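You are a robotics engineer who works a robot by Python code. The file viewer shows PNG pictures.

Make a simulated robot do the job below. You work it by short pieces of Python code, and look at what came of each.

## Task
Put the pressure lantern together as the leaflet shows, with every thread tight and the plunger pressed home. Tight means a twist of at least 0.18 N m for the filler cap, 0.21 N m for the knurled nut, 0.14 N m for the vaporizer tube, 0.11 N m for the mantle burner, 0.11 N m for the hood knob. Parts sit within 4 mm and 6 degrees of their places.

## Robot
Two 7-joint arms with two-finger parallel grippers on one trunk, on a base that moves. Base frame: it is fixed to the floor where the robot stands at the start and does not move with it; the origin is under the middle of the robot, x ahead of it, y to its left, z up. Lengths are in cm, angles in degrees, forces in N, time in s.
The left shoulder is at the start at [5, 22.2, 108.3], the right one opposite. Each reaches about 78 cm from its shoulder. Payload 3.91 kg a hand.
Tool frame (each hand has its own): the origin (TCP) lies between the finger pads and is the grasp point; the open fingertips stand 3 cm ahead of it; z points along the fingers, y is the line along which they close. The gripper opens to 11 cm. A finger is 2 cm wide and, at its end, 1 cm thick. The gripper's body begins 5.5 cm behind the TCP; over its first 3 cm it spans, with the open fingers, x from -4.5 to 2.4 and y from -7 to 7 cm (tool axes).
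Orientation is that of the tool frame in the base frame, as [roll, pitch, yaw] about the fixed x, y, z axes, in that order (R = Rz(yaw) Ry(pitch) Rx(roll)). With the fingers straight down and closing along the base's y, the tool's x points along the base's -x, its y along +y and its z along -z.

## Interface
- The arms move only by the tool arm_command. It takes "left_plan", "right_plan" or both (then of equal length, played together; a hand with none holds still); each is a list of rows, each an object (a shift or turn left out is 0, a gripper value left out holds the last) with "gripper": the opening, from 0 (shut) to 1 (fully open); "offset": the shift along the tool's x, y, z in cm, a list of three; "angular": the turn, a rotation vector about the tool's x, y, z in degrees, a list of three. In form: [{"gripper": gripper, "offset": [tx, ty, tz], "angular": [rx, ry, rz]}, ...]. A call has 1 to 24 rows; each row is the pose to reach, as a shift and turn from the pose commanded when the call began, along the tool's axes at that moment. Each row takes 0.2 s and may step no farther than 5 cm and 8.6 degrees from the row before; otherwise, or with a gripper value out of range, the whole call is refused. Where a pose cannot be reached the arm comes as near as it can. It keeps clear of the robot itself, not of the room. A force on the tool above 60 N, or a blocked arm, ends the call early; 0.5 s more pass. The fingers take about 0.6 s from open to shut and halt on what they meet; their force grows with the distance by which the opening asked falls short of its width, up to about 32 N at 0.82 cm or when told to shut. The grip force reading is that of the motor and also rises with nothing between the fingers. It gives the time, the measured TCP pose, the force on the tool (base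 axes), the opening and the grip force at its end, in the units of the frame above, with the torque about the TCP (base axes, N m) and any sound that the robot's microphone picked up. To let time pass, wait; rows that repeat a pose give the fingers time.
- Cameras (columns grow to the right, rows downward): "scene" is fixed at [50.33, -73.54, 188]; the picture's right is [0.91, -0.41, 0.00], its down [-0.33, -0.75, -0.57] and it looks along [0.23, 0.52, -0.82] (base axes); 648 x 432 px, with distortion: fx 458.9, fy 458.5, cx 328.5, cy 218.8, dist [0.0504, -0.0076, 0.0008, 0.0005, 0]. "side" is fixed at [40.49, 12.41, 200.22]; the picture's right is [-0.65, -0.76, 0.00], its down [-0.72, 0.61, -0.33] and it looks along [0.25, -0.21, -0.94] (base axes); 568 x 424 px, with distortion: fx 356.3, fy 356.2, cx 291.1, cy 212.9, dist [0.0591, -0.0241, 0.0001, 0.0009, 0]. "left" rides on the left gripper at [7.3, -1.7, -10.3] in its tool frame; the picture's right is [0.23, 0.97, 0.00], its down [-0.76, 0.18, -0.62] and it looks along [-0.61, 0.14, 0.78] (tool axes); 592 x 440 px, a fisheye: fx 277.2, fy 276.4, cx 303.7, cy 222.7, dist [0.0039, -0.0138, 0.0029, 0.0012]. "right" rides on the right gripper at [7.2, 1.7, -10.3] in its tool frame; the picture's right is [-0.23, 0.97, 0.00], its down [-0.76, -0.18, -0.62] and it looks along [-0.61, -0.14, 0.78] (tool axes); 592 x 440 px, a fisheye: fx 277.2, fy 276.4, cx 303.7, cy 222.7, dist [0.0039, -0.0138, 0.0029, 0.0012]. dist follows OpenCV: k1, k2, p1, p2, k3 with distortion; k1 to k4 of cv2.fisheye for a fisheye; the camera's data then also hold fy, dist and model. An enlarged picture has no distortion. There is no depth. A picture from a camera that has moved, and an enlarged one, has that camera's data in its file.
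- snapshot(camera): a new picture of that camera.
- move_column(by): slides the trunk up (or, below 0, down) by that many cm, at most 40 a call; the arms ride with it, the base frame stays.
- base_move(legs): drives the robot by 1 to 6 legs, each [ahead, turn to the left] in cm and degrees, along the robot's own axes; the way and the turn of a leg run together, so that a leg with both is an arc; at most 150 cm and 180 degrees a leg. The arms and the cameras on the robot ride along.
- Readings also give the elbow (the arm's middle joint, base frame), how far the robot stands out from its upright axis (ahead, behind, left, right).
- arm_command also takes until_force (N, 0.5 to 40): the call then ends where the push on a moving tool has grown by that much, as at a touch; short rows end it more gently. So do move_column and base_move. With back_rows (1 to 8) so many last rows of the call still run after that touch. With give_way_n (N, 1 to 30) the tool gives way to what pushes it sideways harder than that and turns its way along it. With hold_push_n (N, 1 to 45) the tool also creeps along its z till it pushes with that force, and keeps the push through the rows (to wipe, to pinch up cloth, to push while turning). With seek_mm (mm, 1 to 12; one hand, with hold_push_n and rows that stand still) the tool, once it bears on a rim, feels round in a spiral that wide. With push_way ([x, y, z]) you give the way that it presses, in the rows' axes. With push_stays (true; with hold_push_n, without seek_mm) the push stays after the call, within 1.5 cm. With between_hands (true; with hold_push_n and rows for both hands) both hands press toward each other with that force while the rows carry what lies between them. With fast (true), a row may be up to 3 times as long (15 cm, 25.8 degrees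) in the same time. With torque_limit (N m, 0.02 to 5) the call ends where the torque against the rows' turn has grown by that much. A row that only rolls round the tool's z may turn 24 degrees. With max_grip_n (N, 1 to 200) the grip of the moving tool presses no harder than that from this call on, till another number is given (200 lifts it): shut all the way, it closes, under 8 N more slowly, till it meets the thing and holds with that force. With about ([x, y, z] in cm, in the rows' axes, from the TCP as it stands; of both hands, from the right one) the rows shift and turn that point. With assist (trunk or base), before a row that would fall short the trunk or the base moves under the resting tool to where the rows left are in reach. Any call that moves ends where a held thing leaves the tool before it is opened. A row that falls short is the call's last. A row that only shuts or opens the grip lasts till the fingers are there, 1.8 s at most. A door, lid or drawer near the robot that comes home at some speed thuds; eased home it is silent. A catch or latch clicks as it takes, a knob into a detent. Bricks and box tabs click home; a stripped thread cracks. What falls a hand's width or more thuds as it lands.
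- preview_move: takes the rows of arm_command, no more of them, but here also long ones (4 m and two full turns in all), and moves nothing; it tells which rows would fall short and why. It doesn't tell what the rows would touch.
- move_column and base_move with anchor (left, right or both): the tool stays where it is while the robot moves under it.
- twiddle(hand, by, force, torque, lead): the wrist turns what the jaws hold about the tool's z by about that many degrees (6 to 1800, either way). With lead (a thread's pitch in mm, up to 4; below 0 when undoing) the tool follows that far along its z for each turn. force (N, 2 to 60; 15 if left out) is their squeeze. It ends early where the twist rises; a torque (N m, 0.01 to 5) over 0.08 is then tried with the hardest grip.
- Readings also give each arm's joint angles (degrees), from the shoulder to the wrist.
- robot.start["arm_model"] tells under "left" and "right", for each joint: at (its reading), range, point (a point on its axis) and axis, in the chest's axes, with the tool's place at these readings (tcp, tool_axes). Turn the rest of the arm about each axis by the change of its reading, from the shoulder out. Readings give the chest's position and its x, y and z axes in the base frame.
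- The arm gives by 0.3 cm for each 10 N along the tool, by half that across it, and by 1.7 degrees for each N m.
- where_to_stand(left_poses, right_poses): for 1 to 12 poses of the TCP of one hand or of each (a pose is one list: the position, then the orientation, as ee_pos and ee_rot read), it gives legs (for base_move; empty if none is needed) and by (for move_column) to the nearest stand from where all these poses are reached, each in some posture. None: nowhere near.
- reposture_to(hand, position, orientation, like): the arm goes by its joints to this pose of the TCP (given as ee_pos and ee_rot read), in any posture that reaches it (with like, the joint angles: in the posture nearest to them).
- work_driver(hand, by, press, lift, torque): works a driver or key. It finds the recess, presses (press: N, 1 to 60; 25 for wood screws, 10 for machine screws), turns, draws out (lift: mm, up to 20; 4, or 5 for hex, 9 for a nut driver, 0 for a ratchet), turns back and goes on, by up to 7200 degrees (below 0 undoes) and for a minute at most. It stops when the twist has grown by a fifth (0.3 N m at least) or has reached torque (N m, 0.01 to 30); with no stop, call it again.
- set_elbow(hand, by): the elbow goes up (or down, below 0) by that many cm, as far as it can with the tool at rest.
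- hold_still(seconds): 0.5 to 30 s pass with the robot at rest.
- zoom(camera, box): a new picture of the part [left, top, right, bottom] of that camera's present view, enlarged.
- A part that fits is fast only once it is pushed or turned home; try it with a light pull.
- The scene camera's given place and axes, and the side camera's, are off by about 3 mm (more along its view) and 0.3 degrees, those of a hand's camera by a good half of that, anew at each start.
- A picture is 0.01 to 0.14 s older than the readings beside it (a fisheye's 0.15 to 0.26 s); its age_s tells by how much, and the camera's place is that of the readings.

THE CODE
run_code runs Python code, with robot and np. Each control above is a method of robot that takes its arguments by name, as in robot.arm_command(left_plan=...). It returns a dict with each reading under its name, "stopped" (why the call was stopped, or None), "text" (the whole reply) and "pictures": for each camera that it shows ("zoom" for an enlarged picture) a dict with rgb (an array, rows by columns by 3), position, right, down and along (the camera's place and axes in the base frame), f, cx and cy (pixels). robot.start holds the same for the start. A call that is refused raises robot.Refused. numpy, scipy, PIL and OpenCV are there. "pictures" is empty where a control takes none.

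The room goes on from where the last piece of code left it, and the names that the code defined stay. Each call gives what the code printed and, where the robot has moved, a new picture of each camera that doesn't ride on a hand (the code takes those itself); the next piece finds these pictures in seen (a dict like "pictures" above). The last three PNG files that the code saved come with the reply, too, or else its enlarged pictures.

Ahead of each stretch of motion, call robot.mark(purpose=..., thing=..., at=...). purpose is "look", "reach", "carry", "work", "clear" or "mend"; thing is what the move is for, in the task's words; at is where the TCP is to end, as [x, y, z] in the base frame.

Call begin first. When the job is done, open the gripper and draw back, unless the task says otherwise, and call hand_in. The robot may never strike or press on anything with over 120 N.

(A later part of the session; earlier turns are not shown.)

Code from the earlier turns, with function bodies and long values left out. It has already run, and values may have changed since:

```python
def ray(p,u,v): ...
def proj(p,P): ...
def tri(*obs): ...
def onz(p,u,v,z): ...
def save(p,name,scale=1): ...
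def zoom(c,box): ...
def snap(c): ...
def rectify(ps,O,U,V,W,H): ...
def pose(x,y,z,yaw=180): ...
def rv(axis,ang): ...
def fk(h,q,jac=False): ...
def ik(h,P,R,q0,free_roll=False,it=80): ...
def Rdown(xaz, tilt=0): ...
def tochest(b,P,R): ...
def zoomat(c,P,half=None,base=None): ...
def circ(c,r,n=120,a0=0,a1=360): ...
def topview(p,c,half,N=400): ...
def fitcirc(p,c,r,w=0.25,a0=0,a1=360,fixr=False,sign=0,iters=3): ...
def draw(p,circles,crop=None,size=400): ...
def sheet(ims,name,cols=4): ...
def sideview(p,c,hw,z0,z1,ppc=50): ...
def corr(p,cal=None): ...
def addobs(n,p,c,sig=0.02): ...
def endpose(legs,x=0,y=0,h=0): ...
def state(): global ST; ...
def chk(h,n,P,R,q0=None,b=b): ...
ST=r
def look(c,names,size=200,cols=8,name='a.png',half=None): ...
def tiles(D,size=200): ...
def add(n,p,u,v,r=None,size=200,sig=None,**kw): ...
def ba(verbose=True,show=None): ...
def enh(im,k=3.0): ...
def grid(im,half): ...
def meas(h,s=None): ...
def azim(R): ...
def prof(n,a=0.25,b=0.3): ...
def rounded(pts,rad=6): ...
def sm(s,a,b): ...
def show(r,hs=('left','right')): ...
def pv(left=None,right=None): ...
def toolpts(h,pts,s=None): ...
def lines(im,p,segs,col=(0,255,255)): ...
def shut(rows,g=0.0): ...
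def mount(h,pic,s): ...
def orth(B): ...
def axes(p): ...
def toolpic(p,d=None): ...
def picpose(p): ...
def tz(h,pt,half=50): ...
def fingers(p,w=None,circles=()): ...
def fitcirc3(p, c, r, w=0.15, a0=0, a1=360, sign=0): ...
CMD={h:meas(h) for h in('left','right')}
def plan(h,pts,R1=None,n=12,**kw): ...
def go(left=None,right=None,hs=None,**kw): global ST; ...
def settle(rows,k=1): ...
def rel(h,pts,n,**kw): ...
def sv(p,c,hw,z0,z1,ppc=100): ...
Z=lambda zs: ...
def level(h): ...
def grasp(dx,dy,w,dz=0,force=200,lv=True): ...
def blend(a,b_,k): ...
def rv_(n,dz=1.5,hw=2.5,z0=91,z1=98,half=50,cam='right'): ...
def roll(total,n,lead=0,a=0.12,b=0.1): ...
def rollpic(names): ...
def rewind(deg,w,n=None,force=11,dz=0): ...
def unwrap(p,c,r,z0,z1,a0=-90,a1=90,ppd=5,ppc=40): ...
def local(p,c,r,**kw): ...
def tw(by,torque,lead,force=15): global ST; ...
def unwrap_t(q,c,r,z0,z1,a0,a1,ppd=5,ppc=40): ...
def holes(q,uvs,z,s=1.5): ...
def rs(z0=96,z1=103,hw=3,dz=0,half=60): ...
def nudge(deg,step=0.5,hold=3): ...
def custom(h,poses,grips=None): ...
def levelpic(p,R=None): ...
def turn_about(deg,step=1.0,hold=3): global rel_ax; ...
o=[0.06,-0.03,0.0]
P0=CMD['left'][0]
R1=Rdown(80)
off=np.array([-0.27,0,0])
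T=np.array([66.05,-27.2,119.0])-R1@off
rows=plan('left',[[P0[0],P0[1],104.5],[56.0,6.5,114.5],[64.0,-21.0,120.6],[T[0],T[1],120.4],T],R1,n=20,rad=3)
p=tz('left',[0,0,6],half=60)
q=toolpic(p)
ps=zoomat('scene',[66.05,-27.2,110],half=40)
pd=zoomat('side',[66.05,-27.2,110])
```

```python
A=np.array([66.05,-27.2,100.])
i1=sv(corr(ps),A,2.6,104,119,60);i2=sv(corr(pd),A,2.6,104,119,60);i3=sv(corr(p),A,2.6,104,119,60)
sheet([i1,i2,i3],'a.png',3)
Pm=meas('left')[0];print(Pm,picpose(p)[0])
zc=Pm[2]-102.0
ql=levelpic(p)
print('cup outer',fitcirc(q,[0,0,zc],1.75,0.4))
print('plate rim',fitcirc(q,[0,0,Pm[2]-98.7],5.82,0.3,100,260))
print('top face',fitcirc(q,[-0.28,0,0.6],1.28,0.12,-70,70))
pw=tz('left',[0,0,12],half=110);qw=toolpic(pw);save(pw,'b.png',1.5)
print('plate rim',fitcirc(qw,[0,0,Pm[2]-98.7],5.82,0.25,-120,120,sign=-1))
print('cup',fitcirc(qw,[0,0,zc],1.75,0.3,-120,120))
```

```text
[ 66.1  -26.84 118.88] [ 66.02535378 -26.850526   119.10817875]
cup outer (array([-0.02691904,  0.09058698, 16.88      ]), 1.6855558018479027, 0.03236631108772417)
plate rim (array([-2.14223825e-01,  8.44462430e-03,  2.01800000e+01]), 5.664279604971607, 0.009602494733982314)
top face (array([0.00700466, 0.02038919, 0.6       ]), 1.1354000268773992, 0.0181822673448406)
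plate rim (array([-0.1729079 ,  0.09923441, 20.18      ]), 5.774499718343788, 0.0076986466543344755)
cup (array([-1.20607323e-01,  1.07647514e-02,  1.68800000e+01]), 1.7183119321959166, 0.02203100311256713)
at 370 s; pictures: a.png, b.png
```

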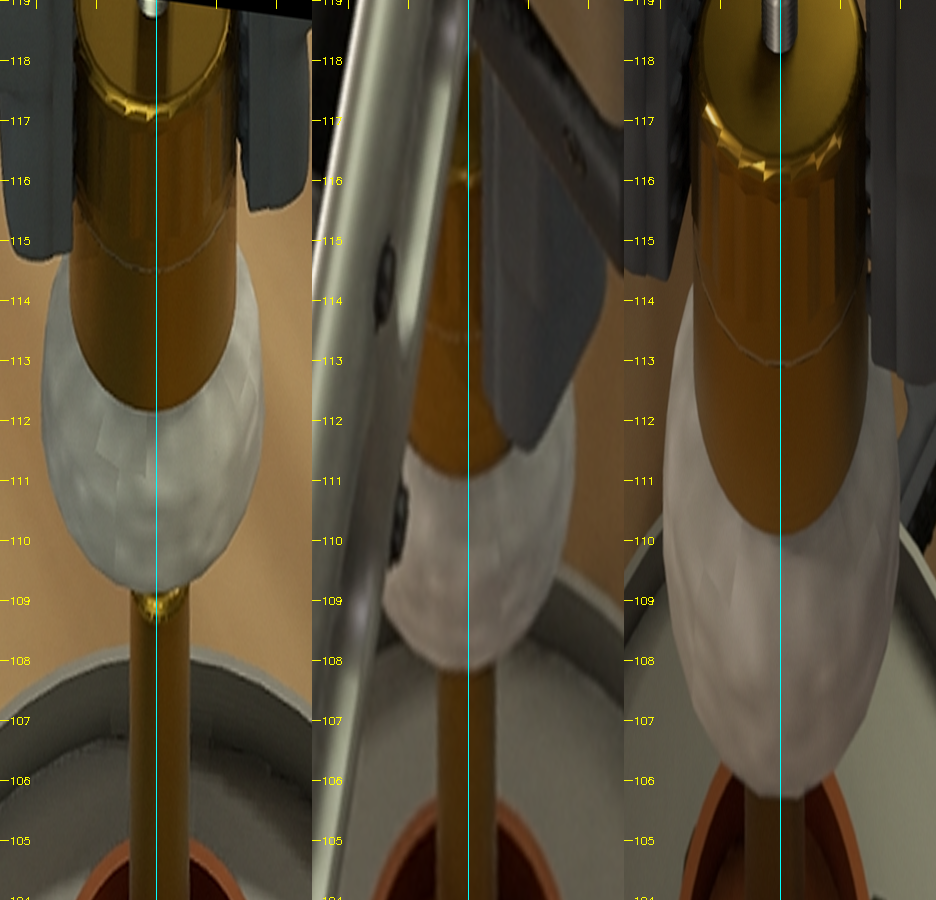

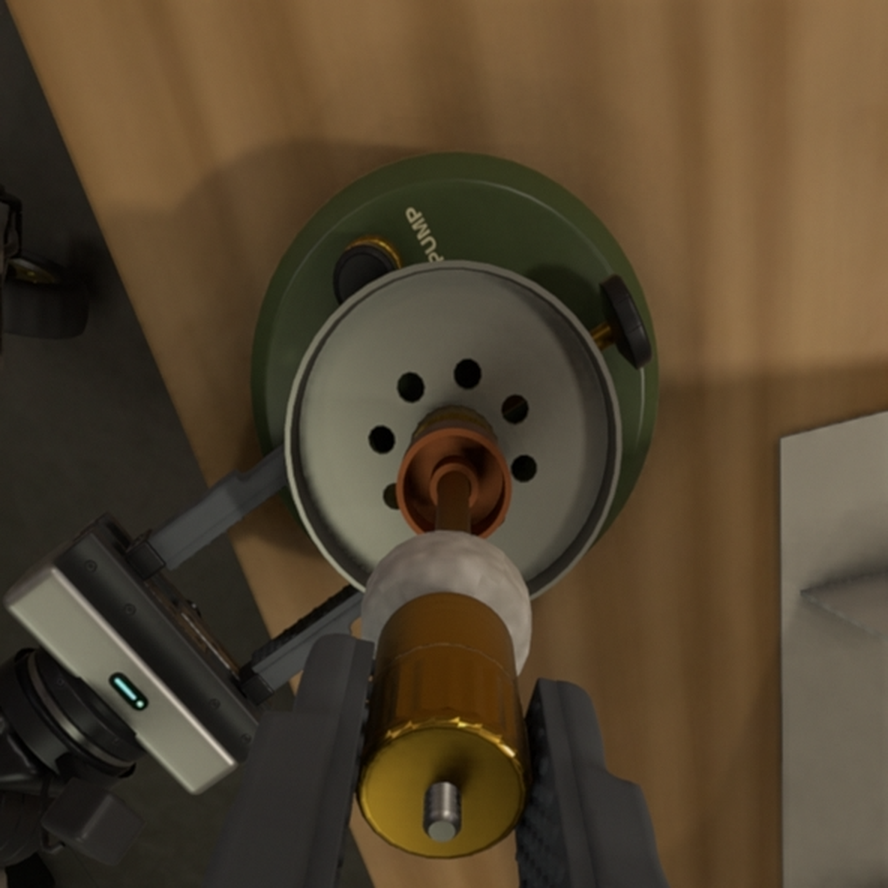

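```python
P,R=CMD['left'];Pm=meas('left')[0]
print(P,Pm)
d=np.array([0.11,-0.05,0])
robot.mark(purpose='carry',thing='mantle burner',at=[66.2,-26.95,112.5])
dz=[0.1,0.25,0.4,0.55,0.7,0.85,1.0,1.15,1.3,1.5,1.7,1.95,2.2,2.5,2.8]
poses=[(P+d*min(1,(i+1)/2)-[0,0,z],R) for i,z in enumerate(dz)]
go(settle(custom('left',poses)),hs=['left'],until_force=2.0)
ps=zoomat('scene',[66.05,-27.2,110],half=40);pd=zoomat('side',[66.05,-27.2,110]);p=tz('left',[0,0,6],half=60)
sheet([sv(corr(x),A,2.6,102,117,60) for x in (ps,pd,p)],'a.png',3)
```

```text
[ 66.09765082 -26.90135179 118.95797964] [ 66.1  -26.84 118.88]
t 374.0 stopped: None chest [18.13, -15.71, 121.85]
  left [66.27, -27.05, 116.26] [-180.0, 0.1, 80.1] F [-0.5, -0.5, -1.2] T [-0.01, -0.02, -0.01] w 2.75 g 12.6 q [111.2, 10.8, -97.0, 69.6, -69.4, 94.4, 154.3]
  > left joints allow a turn about the tool's z of: [320.0, -20.0]
  meas-cmd left [ 0.06 -0.1   0.1 ] [-0.09  0.02  0.09]
at 374 s; pictures: scene, side, a.png
```

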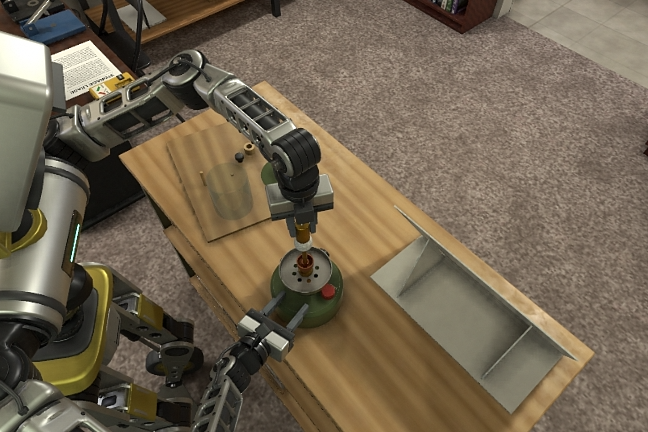

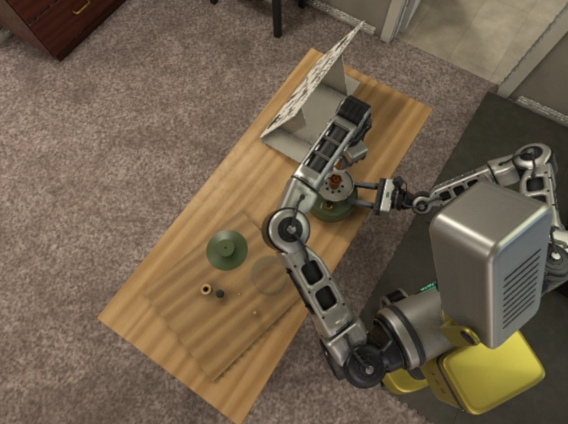

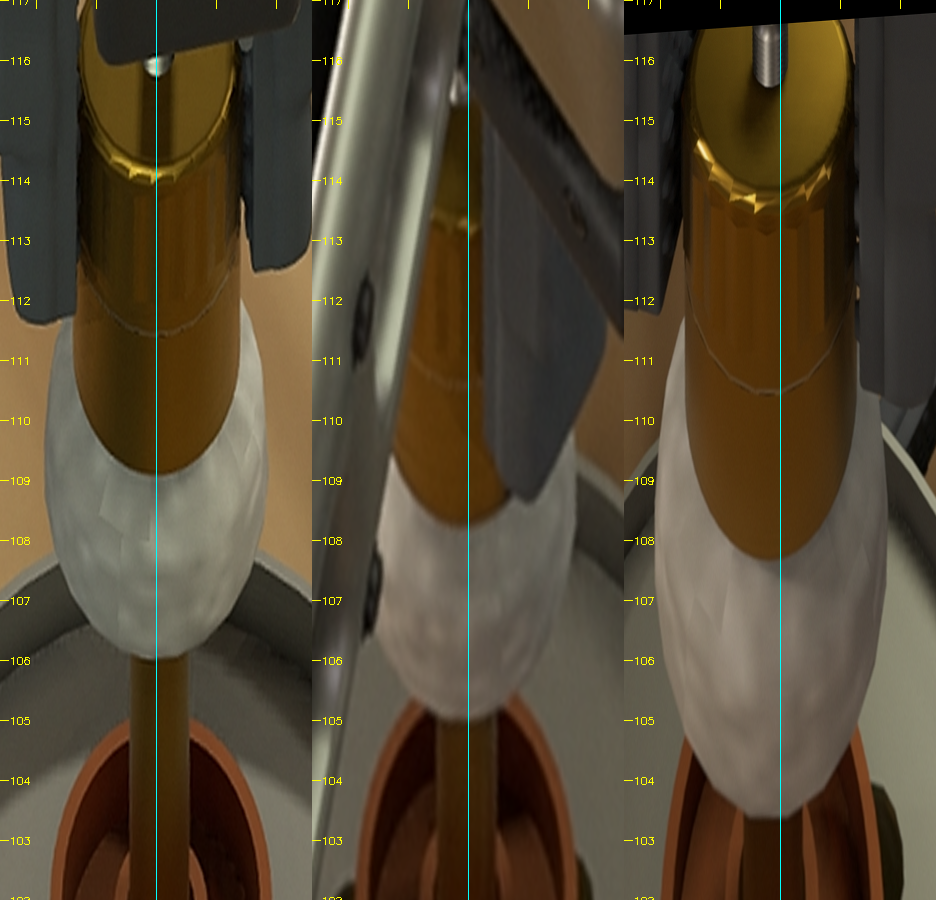

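```python
P,R=CMD['left']
poses=[(P-[0,0,0.2*(i+1)],R) for i in range(23)]
go(settle(custom('left',poses)),hs=['left'],until_force=2.0)
ps=zoomat('scene',[66.05,-27.2,108],half=40);pd=zoomat('side',[66.05,-27.2,108]);p=tz('left',[0,0,6],half=60)
sheet([sv(corr(x),A,2.6,100,115,60) for x in (ps,pd,p)],'a.png',3)
save(rs(98,106,3,3,70),'b.png')
```

```text
t 376.7 stopped: stopped in row 11 (left hand): the force on the tool changed by as much as was asked; the commanded pose now lies on the row's line, as far along as the tool got chest [18.13, -15.72, 121.85]
  left [66.12, -27.09, 114.45] [-179.9, 0.2, 80.1] F [0.0, 0.0, -1.8] T [0.02, -0.02, 0.02] w 2.75 g 13.1 q [109.6, 11.3, -97.8, 71.2, -70.4, 92.4, 155.0]
  > left joints allow a turn about the tool's z of: [330.0, -20.0]
  > stopped in row 11 (left hand): the force on the tool changed by as much as was asked; the commanded pose now lies on the row's line, as far along as the tool got
at 377 s; pictures: scene, side, a.png, b.png
```

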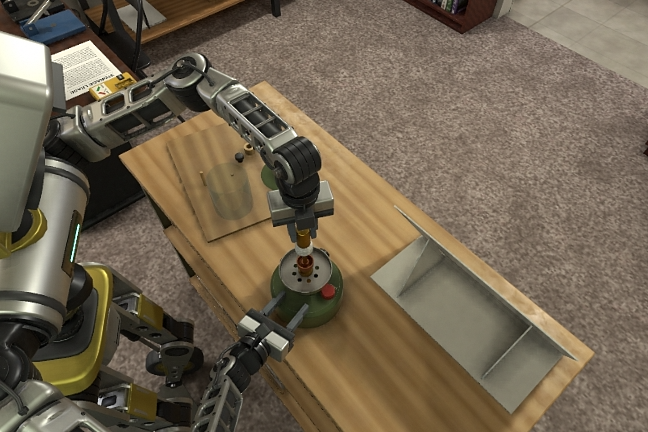

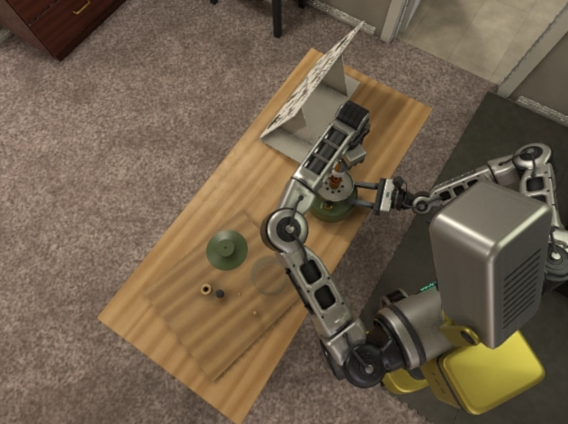

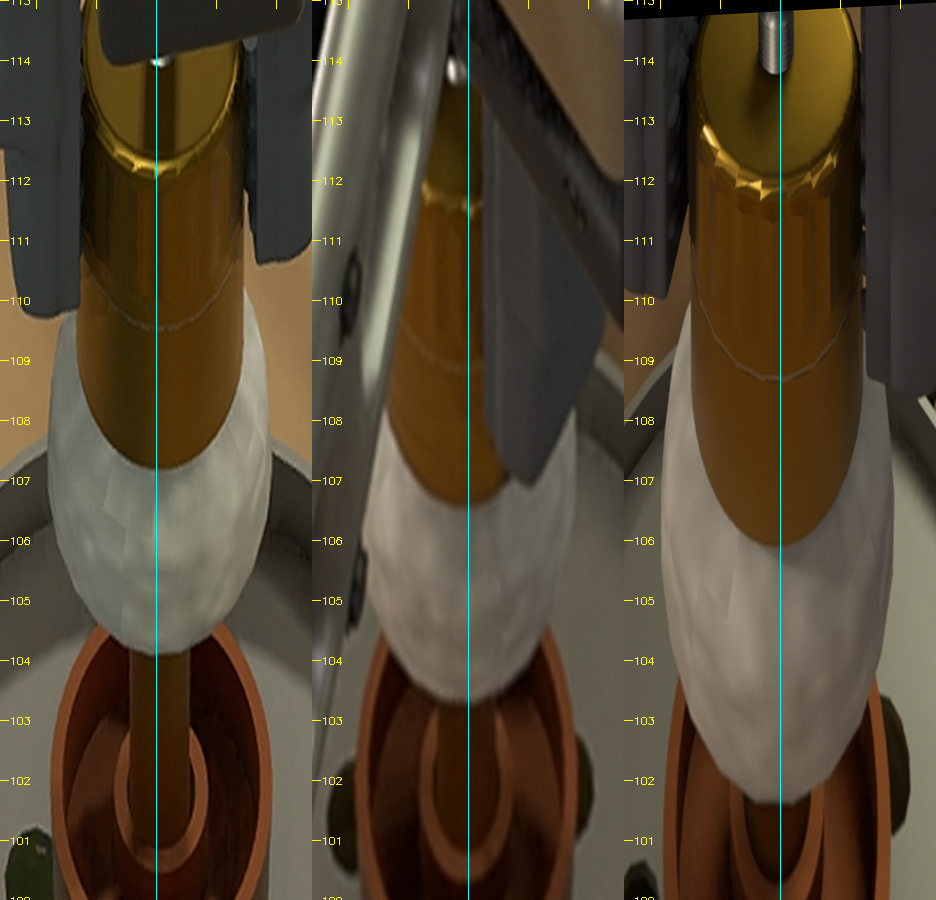

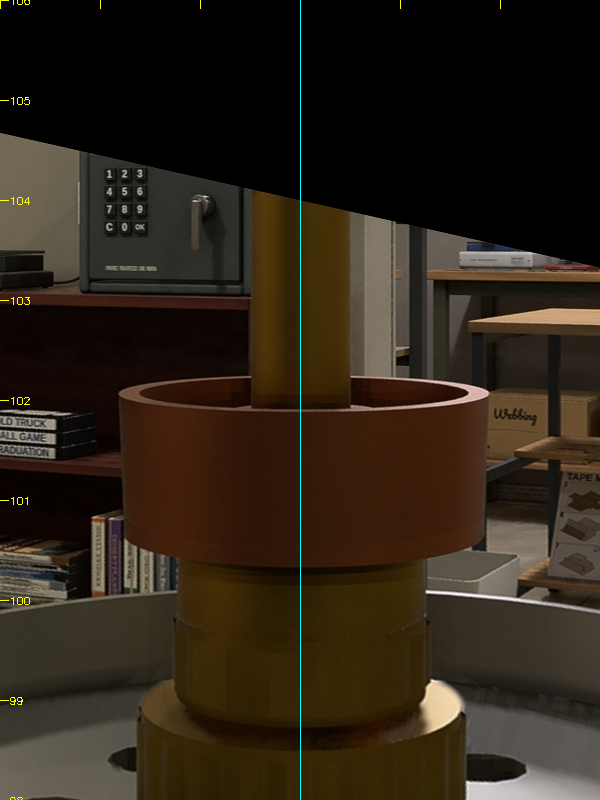

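```python
print(ST['text'])
CMD['left']=(meas('left')[0],Rdown(80))
P,R=CMD['left']
poses=[(P-[0,0,0.1*(i+1)],R) for i in range(22)]
go(settle(custom('left',poses),2),hs=['left'],until_force=3.0)
ps=zoomat('scene',[66.05,-27.2,108],half=40);pd=zoomat('side',[66.05,-27.2,108]);p=tz('left',[0,0,6],half=60)
sheet([sv(corr(x),A,2.6,100,115,60) for x in (ps,pd,p)],'a.png',3)
```

```text
time: 376.7
left_ee_pos: [66.12, -27.09, 114.45]
left_ee_rot: [-179.9, 0.2, 80.1]
left_wrist_force: [0.0, 0.0, -1.8]
left_ft_torque: [0.02, -0.02, 0.02]
left_gripper_width: 2.75
left_grip_force: 13.1
left_joint angles: [109.6, 11.3, -97.8, 71.2, -70.4, 92.4, 155.0]
left_elbow: [56.91, -0.05, 131.57]
right_ee_pos: [59.53, -32.52, 94.13]
right_ee_rot: [179.8, -75.9, 34.3]
right_wrist_force: [-0.4, -1.5, 10.1]
right_still pressing with: 10
right_ft_torque: [0.31, -0.1, 0.01]
right_gripper_width: 5.01
right_grip_force: 0.0
right_joint angles: [76.9, 43.9, -123.2, 112.1, -57.2, -33.6, -49.1]
right_elbow: [32.62, -63.0, 115.26]
left joints allow a turn about the tool's z of: [330.0, -20.0]
trunk travel left (down, up): [-46.0, 2.3]
robot x, y, heading: [18.01, -15.76, -15.7]
stands out: [55.1, 29.3, 32.6, 48.7]
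chest position: [18.13, -15.72, 121.85]
chest axes: [[0.962, -0.2731, 0.0006], [0.2731, 0.962, 0.0001], [-0.0006, 0.0001, 1.0]]
stops so far: 1
stopped in row 11 (left hand): the force on the tool changed by as much as was asked; the commanded pose now lies on the row's line, as far along as the tool got
t 379.1 stopped: stopped in row 10 (left hand): the force on the tool changed by as much as was asked; the commanded pose now lies on the row's line, as far along as the tool got chest [18.12, -15.74, 121.84]
  left [66.04, -27.02, 113.81] [-180.0, 0.0, 80.1] F [-1.4, -3.0, -2.1] T [-0.07, 0.03, 0.03] w 2.75 g 13.0 q [109.0, 11.4, -98.2, 71.8, -70.9, 91.7, 155.3]
  > left joints allow a turn about the tool's z of: [330.0, -20.0]
  > stopped in row 10 (left hand): the force on the tool changed by as much as was asked; the commanded pose now lies on the row's line, as far along as the tool got
at 379 s; pictures: scene, side, a.png
```

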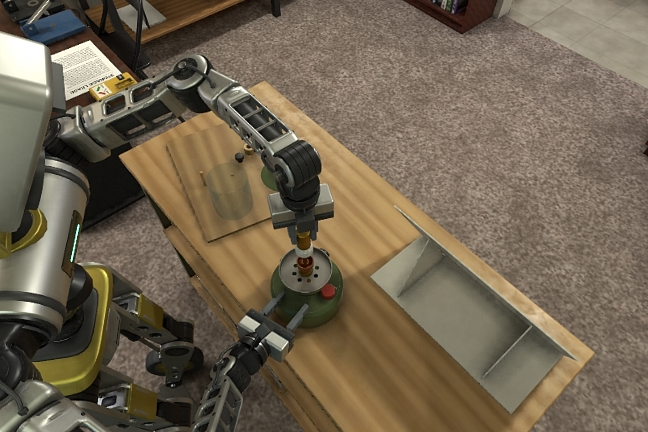

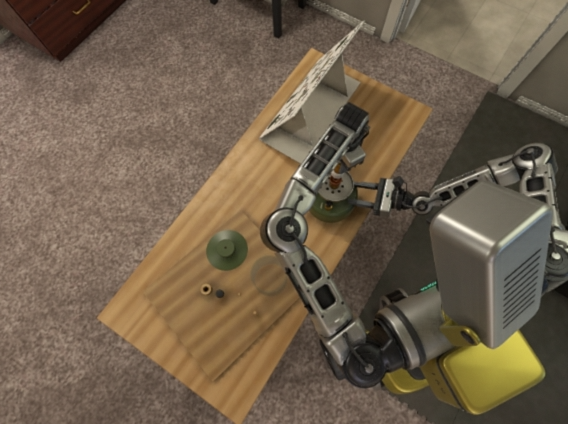

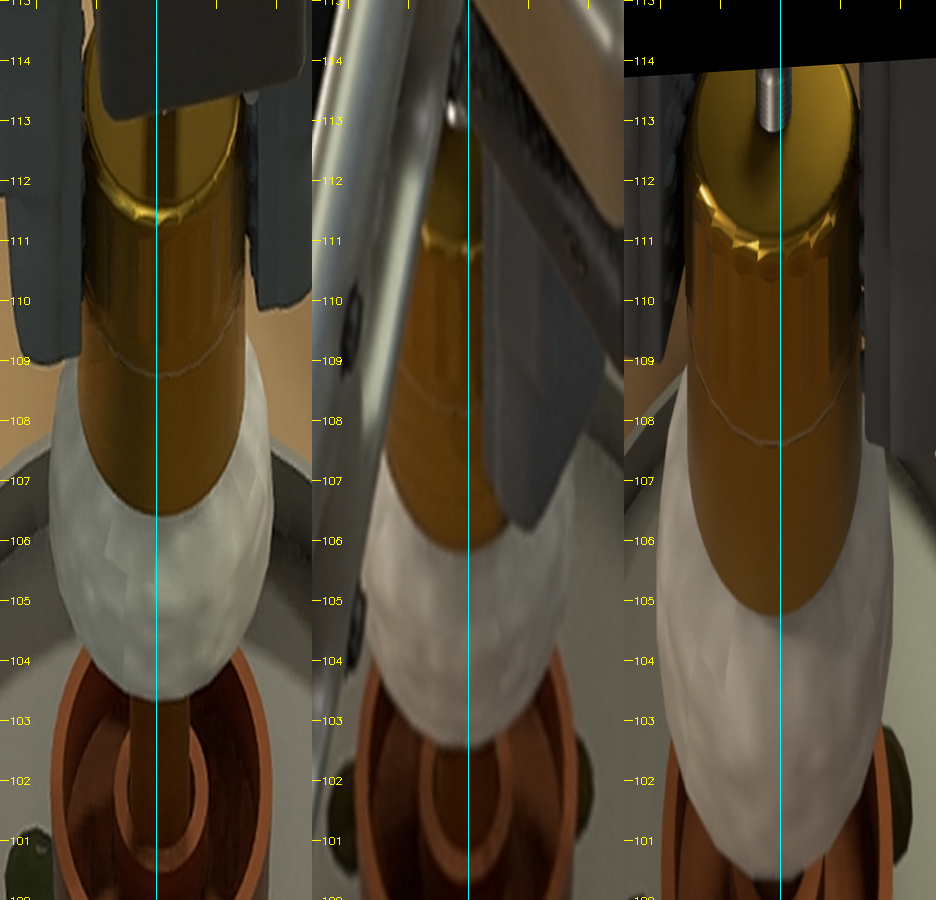

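```python
CMD['left']=(meas('left')[0],Rdown(80))
P,R=CMD['left']
d=np.array([-0.04,-0.09,0])
poses=[(P+d*min(1,(i+1)/2)-[0,0,0.1*(i+1)],R) for i in range(22)]
go(settle(custom('left',poses),2),hs=['left'],until_force=4.5)
ps=zoomat('scene',[66.05,-27.2,108],half=40);pd=zoomat('side',[66.05,-27.2,108]);p=tz('left',[0,0,4],half=70)
sheet([sv(corr(x),A,2.6,100,115,60) for x in (ps,pd,p)],'a.png',3)
q=toolpic(p);print(fitcirc(q,[-0.28,0,0.6],1.28,0.12,100,260))
save(p,'b.png',1.5)
```

```text
t 382.3 stopped: stopped in row 13 (left hand): the force on the tool changed by as much as was asked; the commanded pose now lies on the row's line, as far along as the tool got chest [18.12, -15.71, 121.85]
  left [66.18, -27.05, 112.81] [180.0, -0.1, 80.2] F [-1.0, 0.5, -0.1] T [0.05, 0.05, -0.01] w 2.75 g 12.5 q [108.2, 11.3, -98.7, 72.3, -71.6, 90.9, 155.7]
  > left joints allow a turn about the tool's z of: [330.0, -20.0]
  > stopped in row 13 (left hand): the force on the tool changed by as much as was asked; the commanded pose now lies on the row's line, as far along as the tool got
(array([-0.22586318,  0.01476563,  0.6       ]), 1.4034882431034608, 0.003891508814530308)
at 382 s; pictures: scene, side, a.png, b.png
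```

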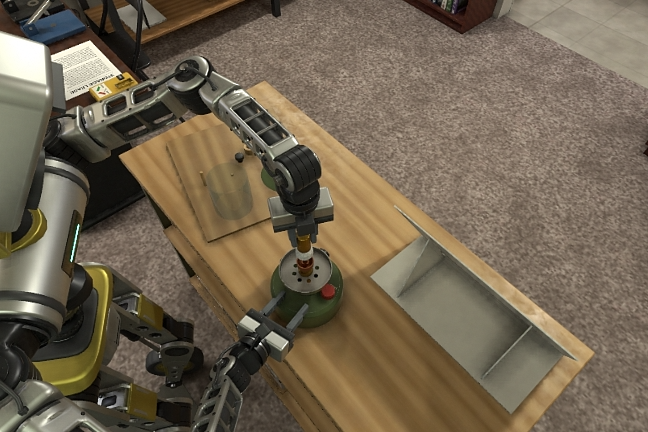

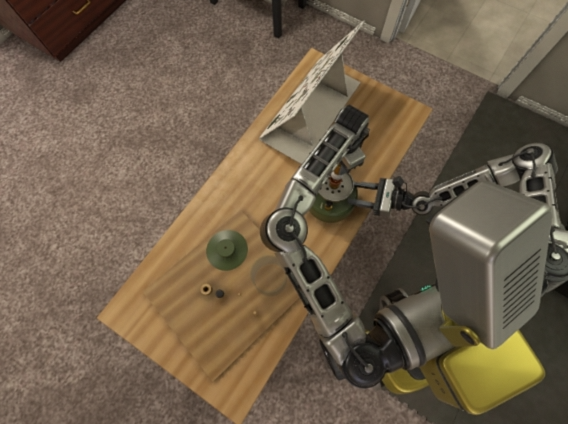

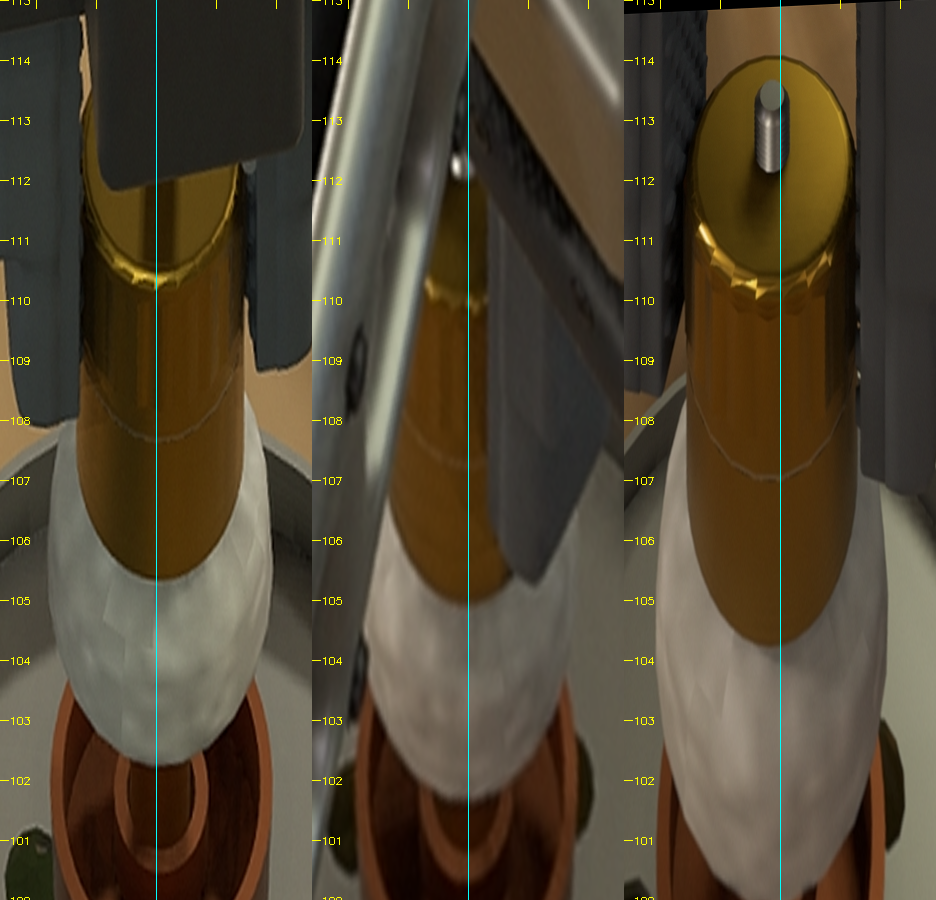

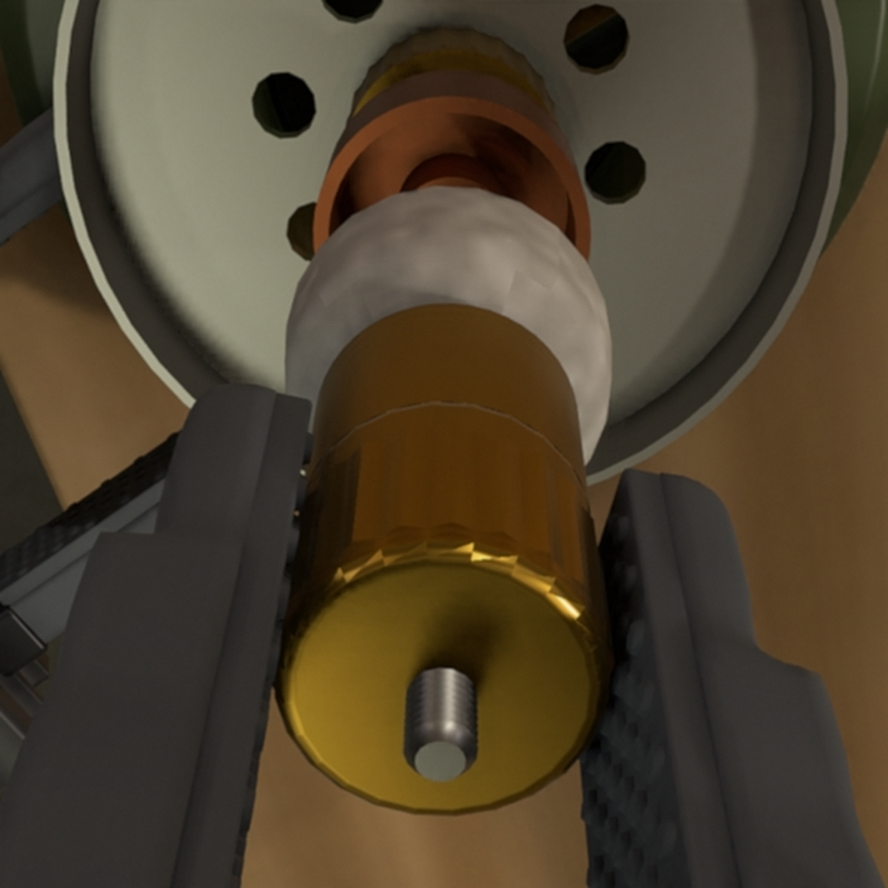

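```python
print('tip',onz(q,440/1.5,760/1.5,-0.32))
robot.mark(purpose='work',thing='mantle burner',at=[66.1,-27.2,112.2])
try:
    go(roll(320,17),hs=['left'],hold_push_n=2.5,torque_limit=0.10,max_grip_n=13,about=[-0.28,0.02,0])
    p=tz('left',[0,0,4],half=70);q=toolpic(p);save(p,'b.png',1.5)
    print(fitcirc(q,[-0.28,0,0.6],1.28,0.08,100,260))
except robot.Refused as e: print('refused',e)
```

```text
tip [-0.28  0.04 -0.32]
t 386.1 stopped: None chest [18.16, -15.72, 121.85]
  left [65.92, -27.09, 112.84] [179.9, 0.4, 119.8] F [3.9, -0.9, 1.9] T [0.01, 0.03, 0.03] w 2.75 g 12.5 q [97.8, 11.9, -82.3, 73.4, -85.5, 100.6, -161.9]
  > left joints allow a turn about the tool's z of: [10.0, -360.0]
(array([-0.23508706,  0.00306086,  0.6       ]), 1.4072334896573961, 0.007681984650844758)
at 386 s; pictures: scene, side, b.png
```

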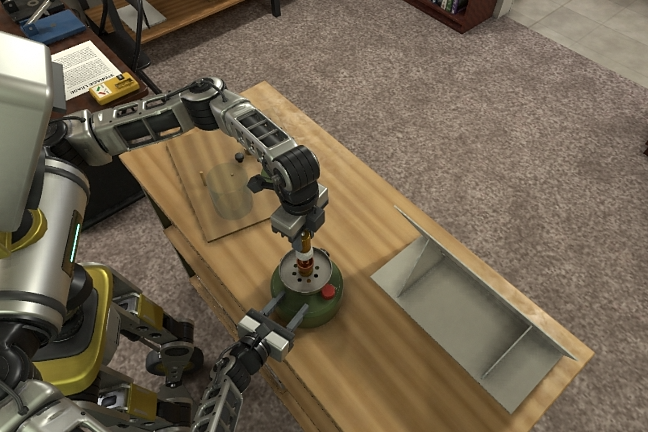

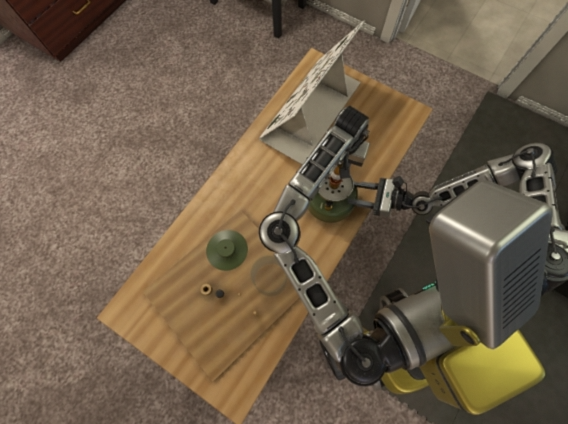

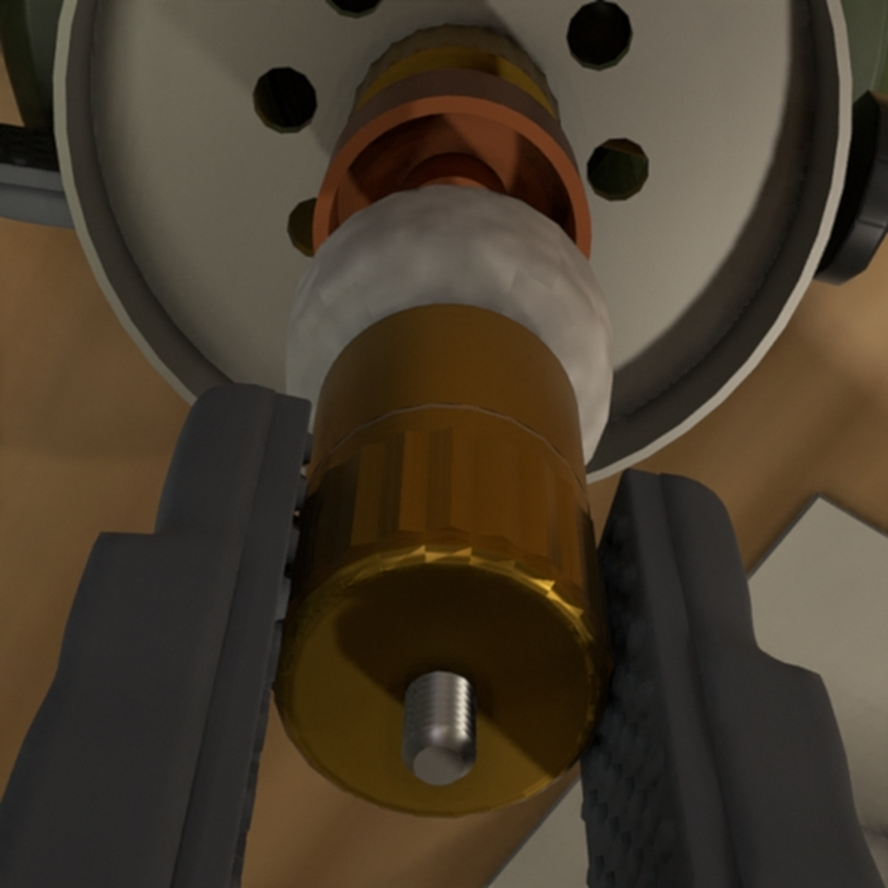

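```python
def rewind2(deg,w,n=16,force=13,d=(0,0,0)):
    d=np.array(d,float)
    rows=[{'gripper':(w+0.9)/11}]+[{'angular':[0,0,float(-deg*s)],'offset':(d*s).round(3).tolist()} for s in prof(n,0.12,0.12)]
    return go(shut(rows),hs=['left'],max_grip_n=force)
def look_b():
    global p,q
    p=tz('left',[0,0,4],half=70);q=toolpic(p)
    c,r,e=fitcirc(q,[0,0,14.1],5.82,0.45,120,240,sign=-1)
    return p
rewind2(320,2.8,d=(-0.31,0.06,0))
p=tz('left',[0,0,4],half=70);q=toolpic(p);save(p,'b.png',1.5)
print(fitcirc(q,[0,0,0.6],1.4,0.15,120,240))
```

```text
t 391.9 stopped: None chest [18.12, -15.71, 121.8]
  left [66.04, -27.28, 112.65] [179.8, 0.0, 80.2] F [-0.7, 0.2, -0.2] T [0.02, 0.03, 0.02] w 2.72 g 13.3 q [105.4, 11.3, -94.5, 72.2, -75.3, 93.2, 156.7]
  > left joints allow a turn about the tool's z of: [330.0, -20.0]
  meas-cmd left [-0.09  0.05 -0.19] [0.26 0.09 0.4 ]
(array([-0.05575896,  0.03314839,  0.6       ]), 1.4156785235978337, 0.00430679176578232)
at 392 s; pictures: scene, side, b.png
```

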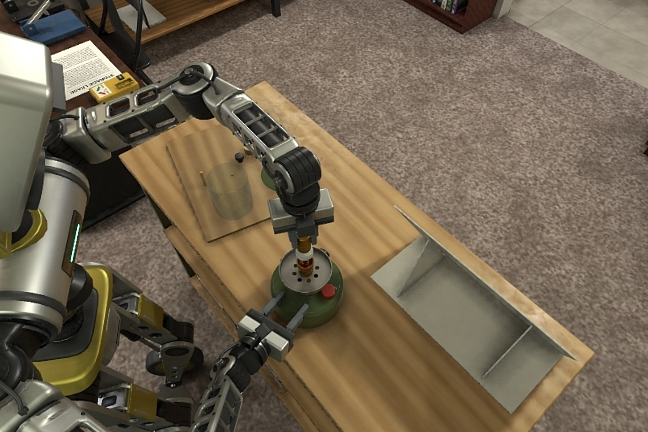

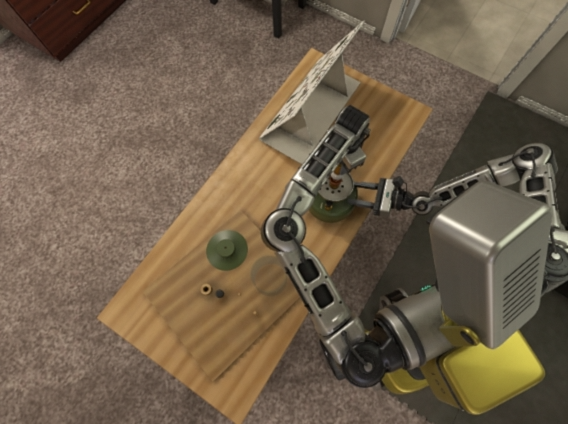

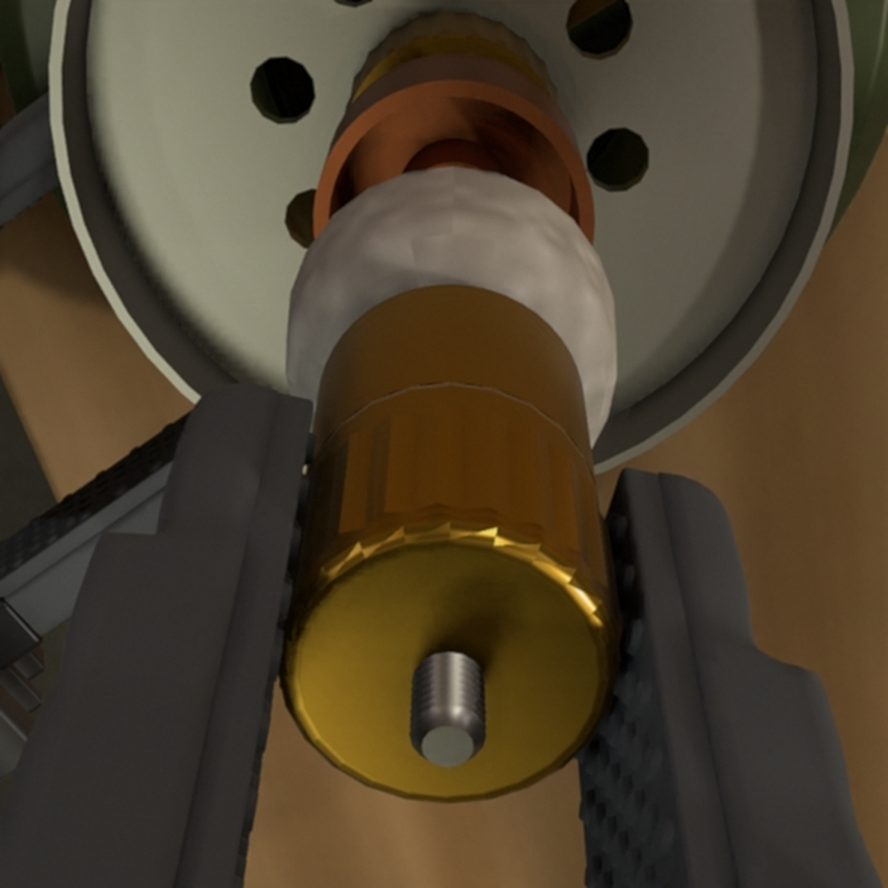

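```python
go(roll(320,17),hs=['left'],hold_push_n=2.5,torque_limit=0.10,max_grip_n=11)
if not ST['stopped']:
    rewind2(320,2.8,force=11,d=(0,0,-0.08))
    go(roll(320,17),hs=['left'],hold_push_n=2.5,torque_limit=0.10,max_grip_n=11)
p=tz('left',[0,0,4],half=70);q=toolpic(p);save(p,'b.png',1.5)
print(fitcirc(q,[0,0,0.6],1.4,0.15,120,240))
save(rs(100,105,3,3,70),'c.png')
```

```text
t 395.6 stopped: None chest [18.13, -15.72, 121.8]
  left [66.17, -27.19, 112.56] [180.0, 0.1, 120.2] F [1.4, -0.3, 1.6] T [0.0, 0.05, 0.03] w 2.71 g 12.6 q [97.2, 11.1, -81.7, 72.1, -86.2, 101.3, -162.2]
  > left joints allow a turn about the tool's z of: [10.0, -330.0]
t 400.8 stopped: None chest [18.02, -15.78, 121.71]
  left [66.13, -27.31, 112.62] [179.9, -0.1, 80.2] F [-1.2, 0.9, 1.6] T [0.09, 0.12, 0.02] w 2.77 g 9.0 q [103.7, 11.3, -91.9, 71.9, -77.5, 95.0, 156.9]
  > left joints allow a turn about the tool's z of: [330.0, -10.0]
  meas-cmd left [-0.04 -0.12 -0.02] [ 0.17 -0.07  0.  ]
t 404.6 stopped: None chest [18.03, -15.78, 121.7]
  left [66.13, -27.26, 112.49] [-179.9, 0.1, 119.8] F [-0.4, 1.0, 0.9] T [0.04, 0.03, 0.03] w 2.76 g 9.8 q [96.8, 11.1, -81.1, 72.0, -86.7, 101.6, -162.5]
  > left joints allow a turn about the tool's z of: [10.0, -330.0]
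(array([-0.10683882,  0.02820817,  0.6       ]), 1.4282363492630104, 0.0051285935085025)
at 405 s; pictures: scene, side, b.png, c.png
```

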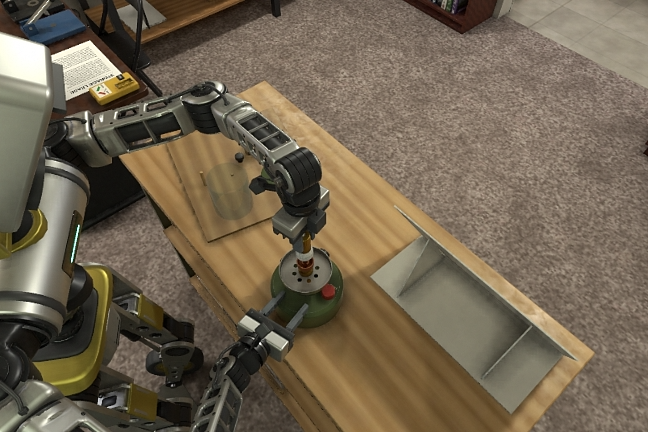

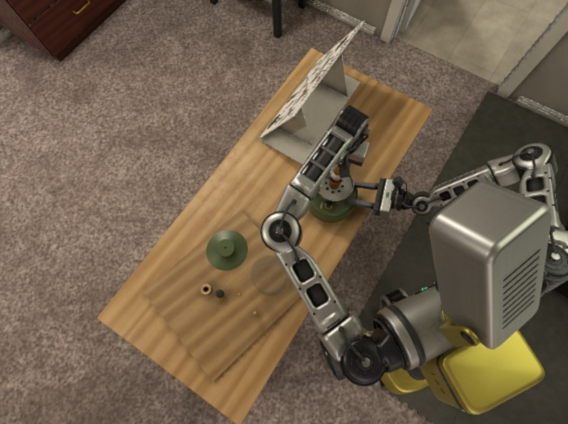

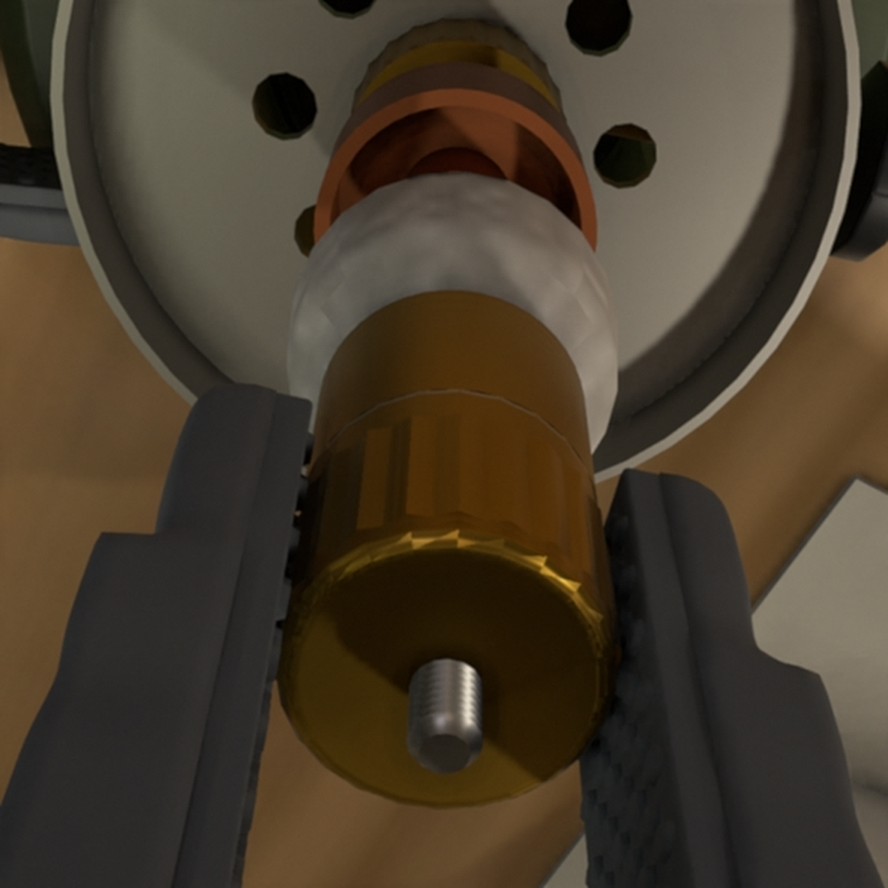

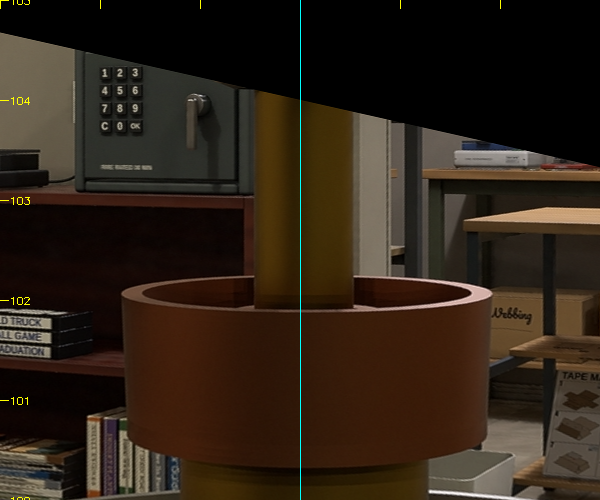

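```python
rewind2(320,2.8,force=11,d=(-0.03,0.0,-0.08))
go(roll(320,20),hs=['left'],hold_push_n=2.5,torque_limit=0.10,max_grip_n=11)
p=tz('left',[0,0,4],half=70);q=toolpic(p);save(p,'b.png',1.5)
print(fitcirc(q,[0,0,0.6],1.4,0.15,120,240))
save(rs(100,105,3,3,70),'c.png')
```

```text
t 409.8 stopped: None chest [18.04, -15.83, 121.81]
  left [66.11, -27.44, 112.35] [179.9, -0.1, 80.0] F [-1.4, -0.1, 1.5] T [0.02, 0.05, -0.02] w 2.78 g 9.4 q [101.9, 11.2, -89.8, 71.9, -79.6, 96.1, 157.1]
  > left joints allow a turn about the tool's z of: [330.0, -10.0]
  meas-cmd left [-0.03 -0.15 -0.22] [ 0.22 -0.15  0.2 ]
t 412.1 stopped: stopped in row 10 (left hand): the torque grew by the amount asked; the commanded pose is now the measured one chest [18.08, -15.83, 121.81]
  left [66.32, -27.3, 112.41] [-179.8, -0.2, -38.5] F [1.0, -0.8, -0.3] T [-0.09, -0.1, -0.12] w 2.77 g 10.5 q [98.9, 11.3, -85.2, 72.0, -83.7, 98.9, 38.9]
  > left joints allow a turn about the tool's z of: [210.0, -130.0]
  > stopped in row 10 (left hand): the torque grew by the amount asked; the commanded pose is now the measured one
(array([ 0.02437061, -0.14526262,  0.6       ]), 1.4780210351847485, 0.028955404967933973)
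at 412 s; pictures: scene, side, b.png, c.png
```

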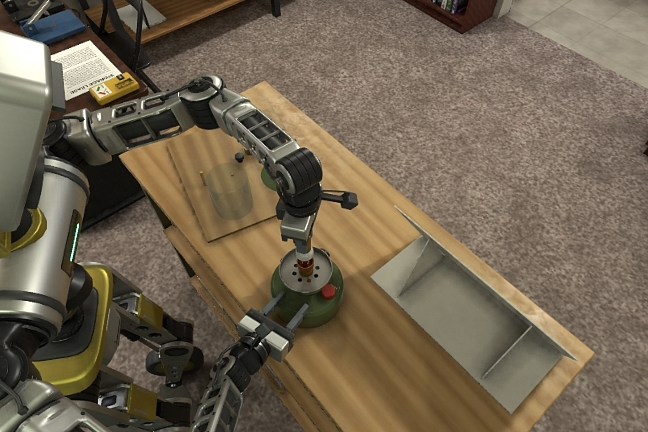

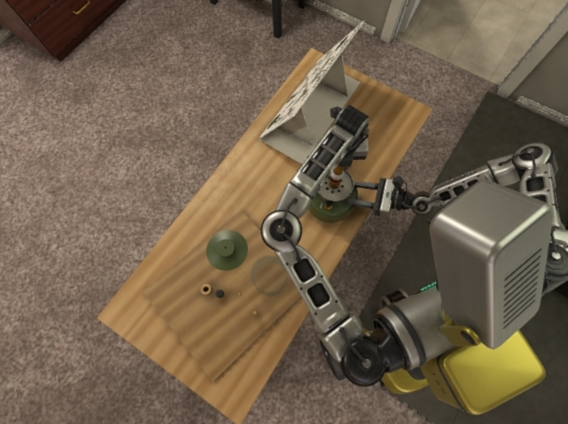

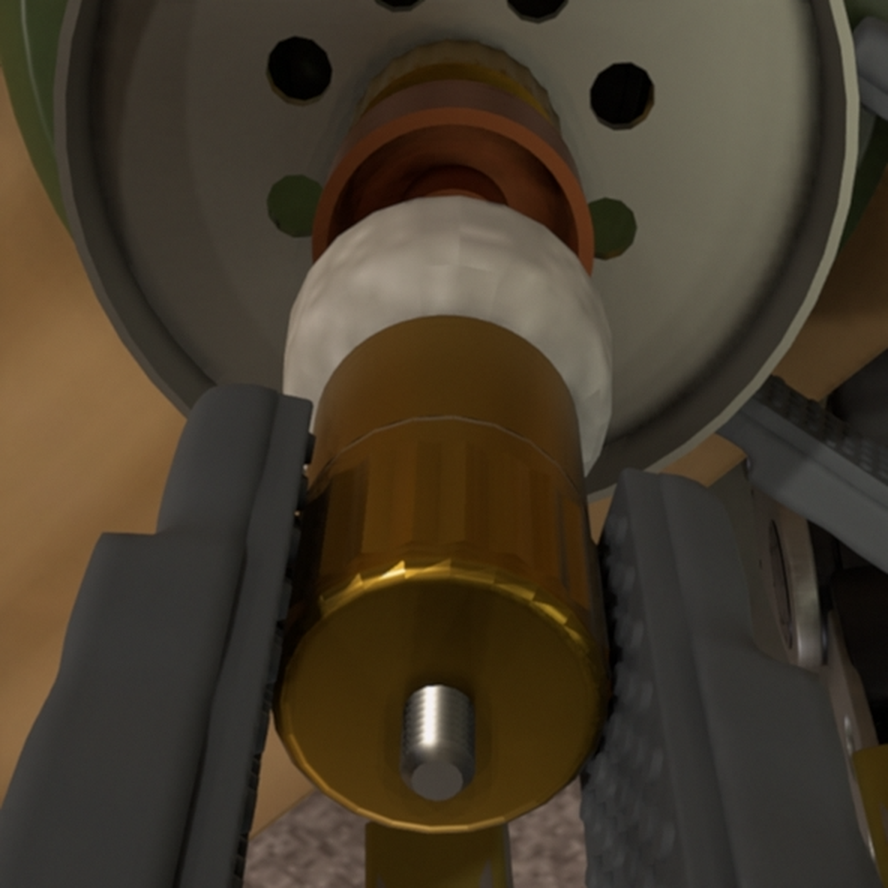

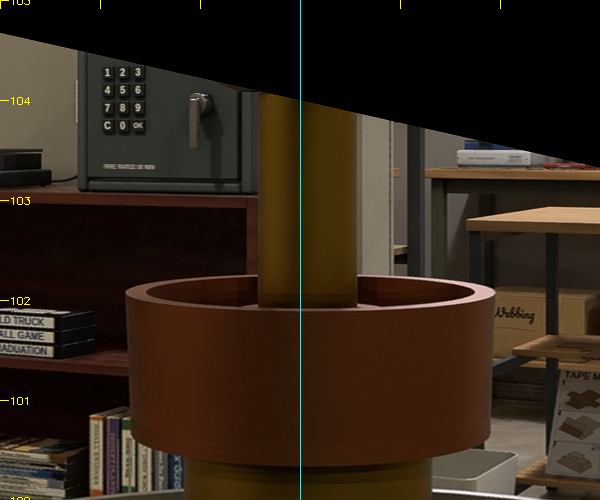

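```python
def nudge2(deg,step=0.7,hold=3,force=None):
    n=max(1,int(np.ceil(deg/step)))
    rows=[{'angular':[0,0,deg*(i+1)/n]} for i in range(n)];rows+=[rows[-1]]*hold
    kw={} if force is None else {'max_grip_n':force}
    return go(rows,hs=['left'],**kw)
nudge2(4,1.0,3,force=24)
```

```text
t 413.6 stopped: None chest [18.08, -15.83, 121.81]
  left [66.27, -27.26, 112.41] [-179.8, 0.1, -41.7] F [1.8, -0.4, -0.4] T [-0.03, 0.02, 0.18] w 2.73 g 24.3 q [98.8, 11.4, -85.1, 72.1, -83.7, 99.1, 35.8]
  > left joints allow a turn about the tool's z of: [200.0, -140.0]
  meas-cmd left [-0.05  0.04  0.  ] [0.18 0.22 0.8 ]
at 414 s; pictures: scene, side
```

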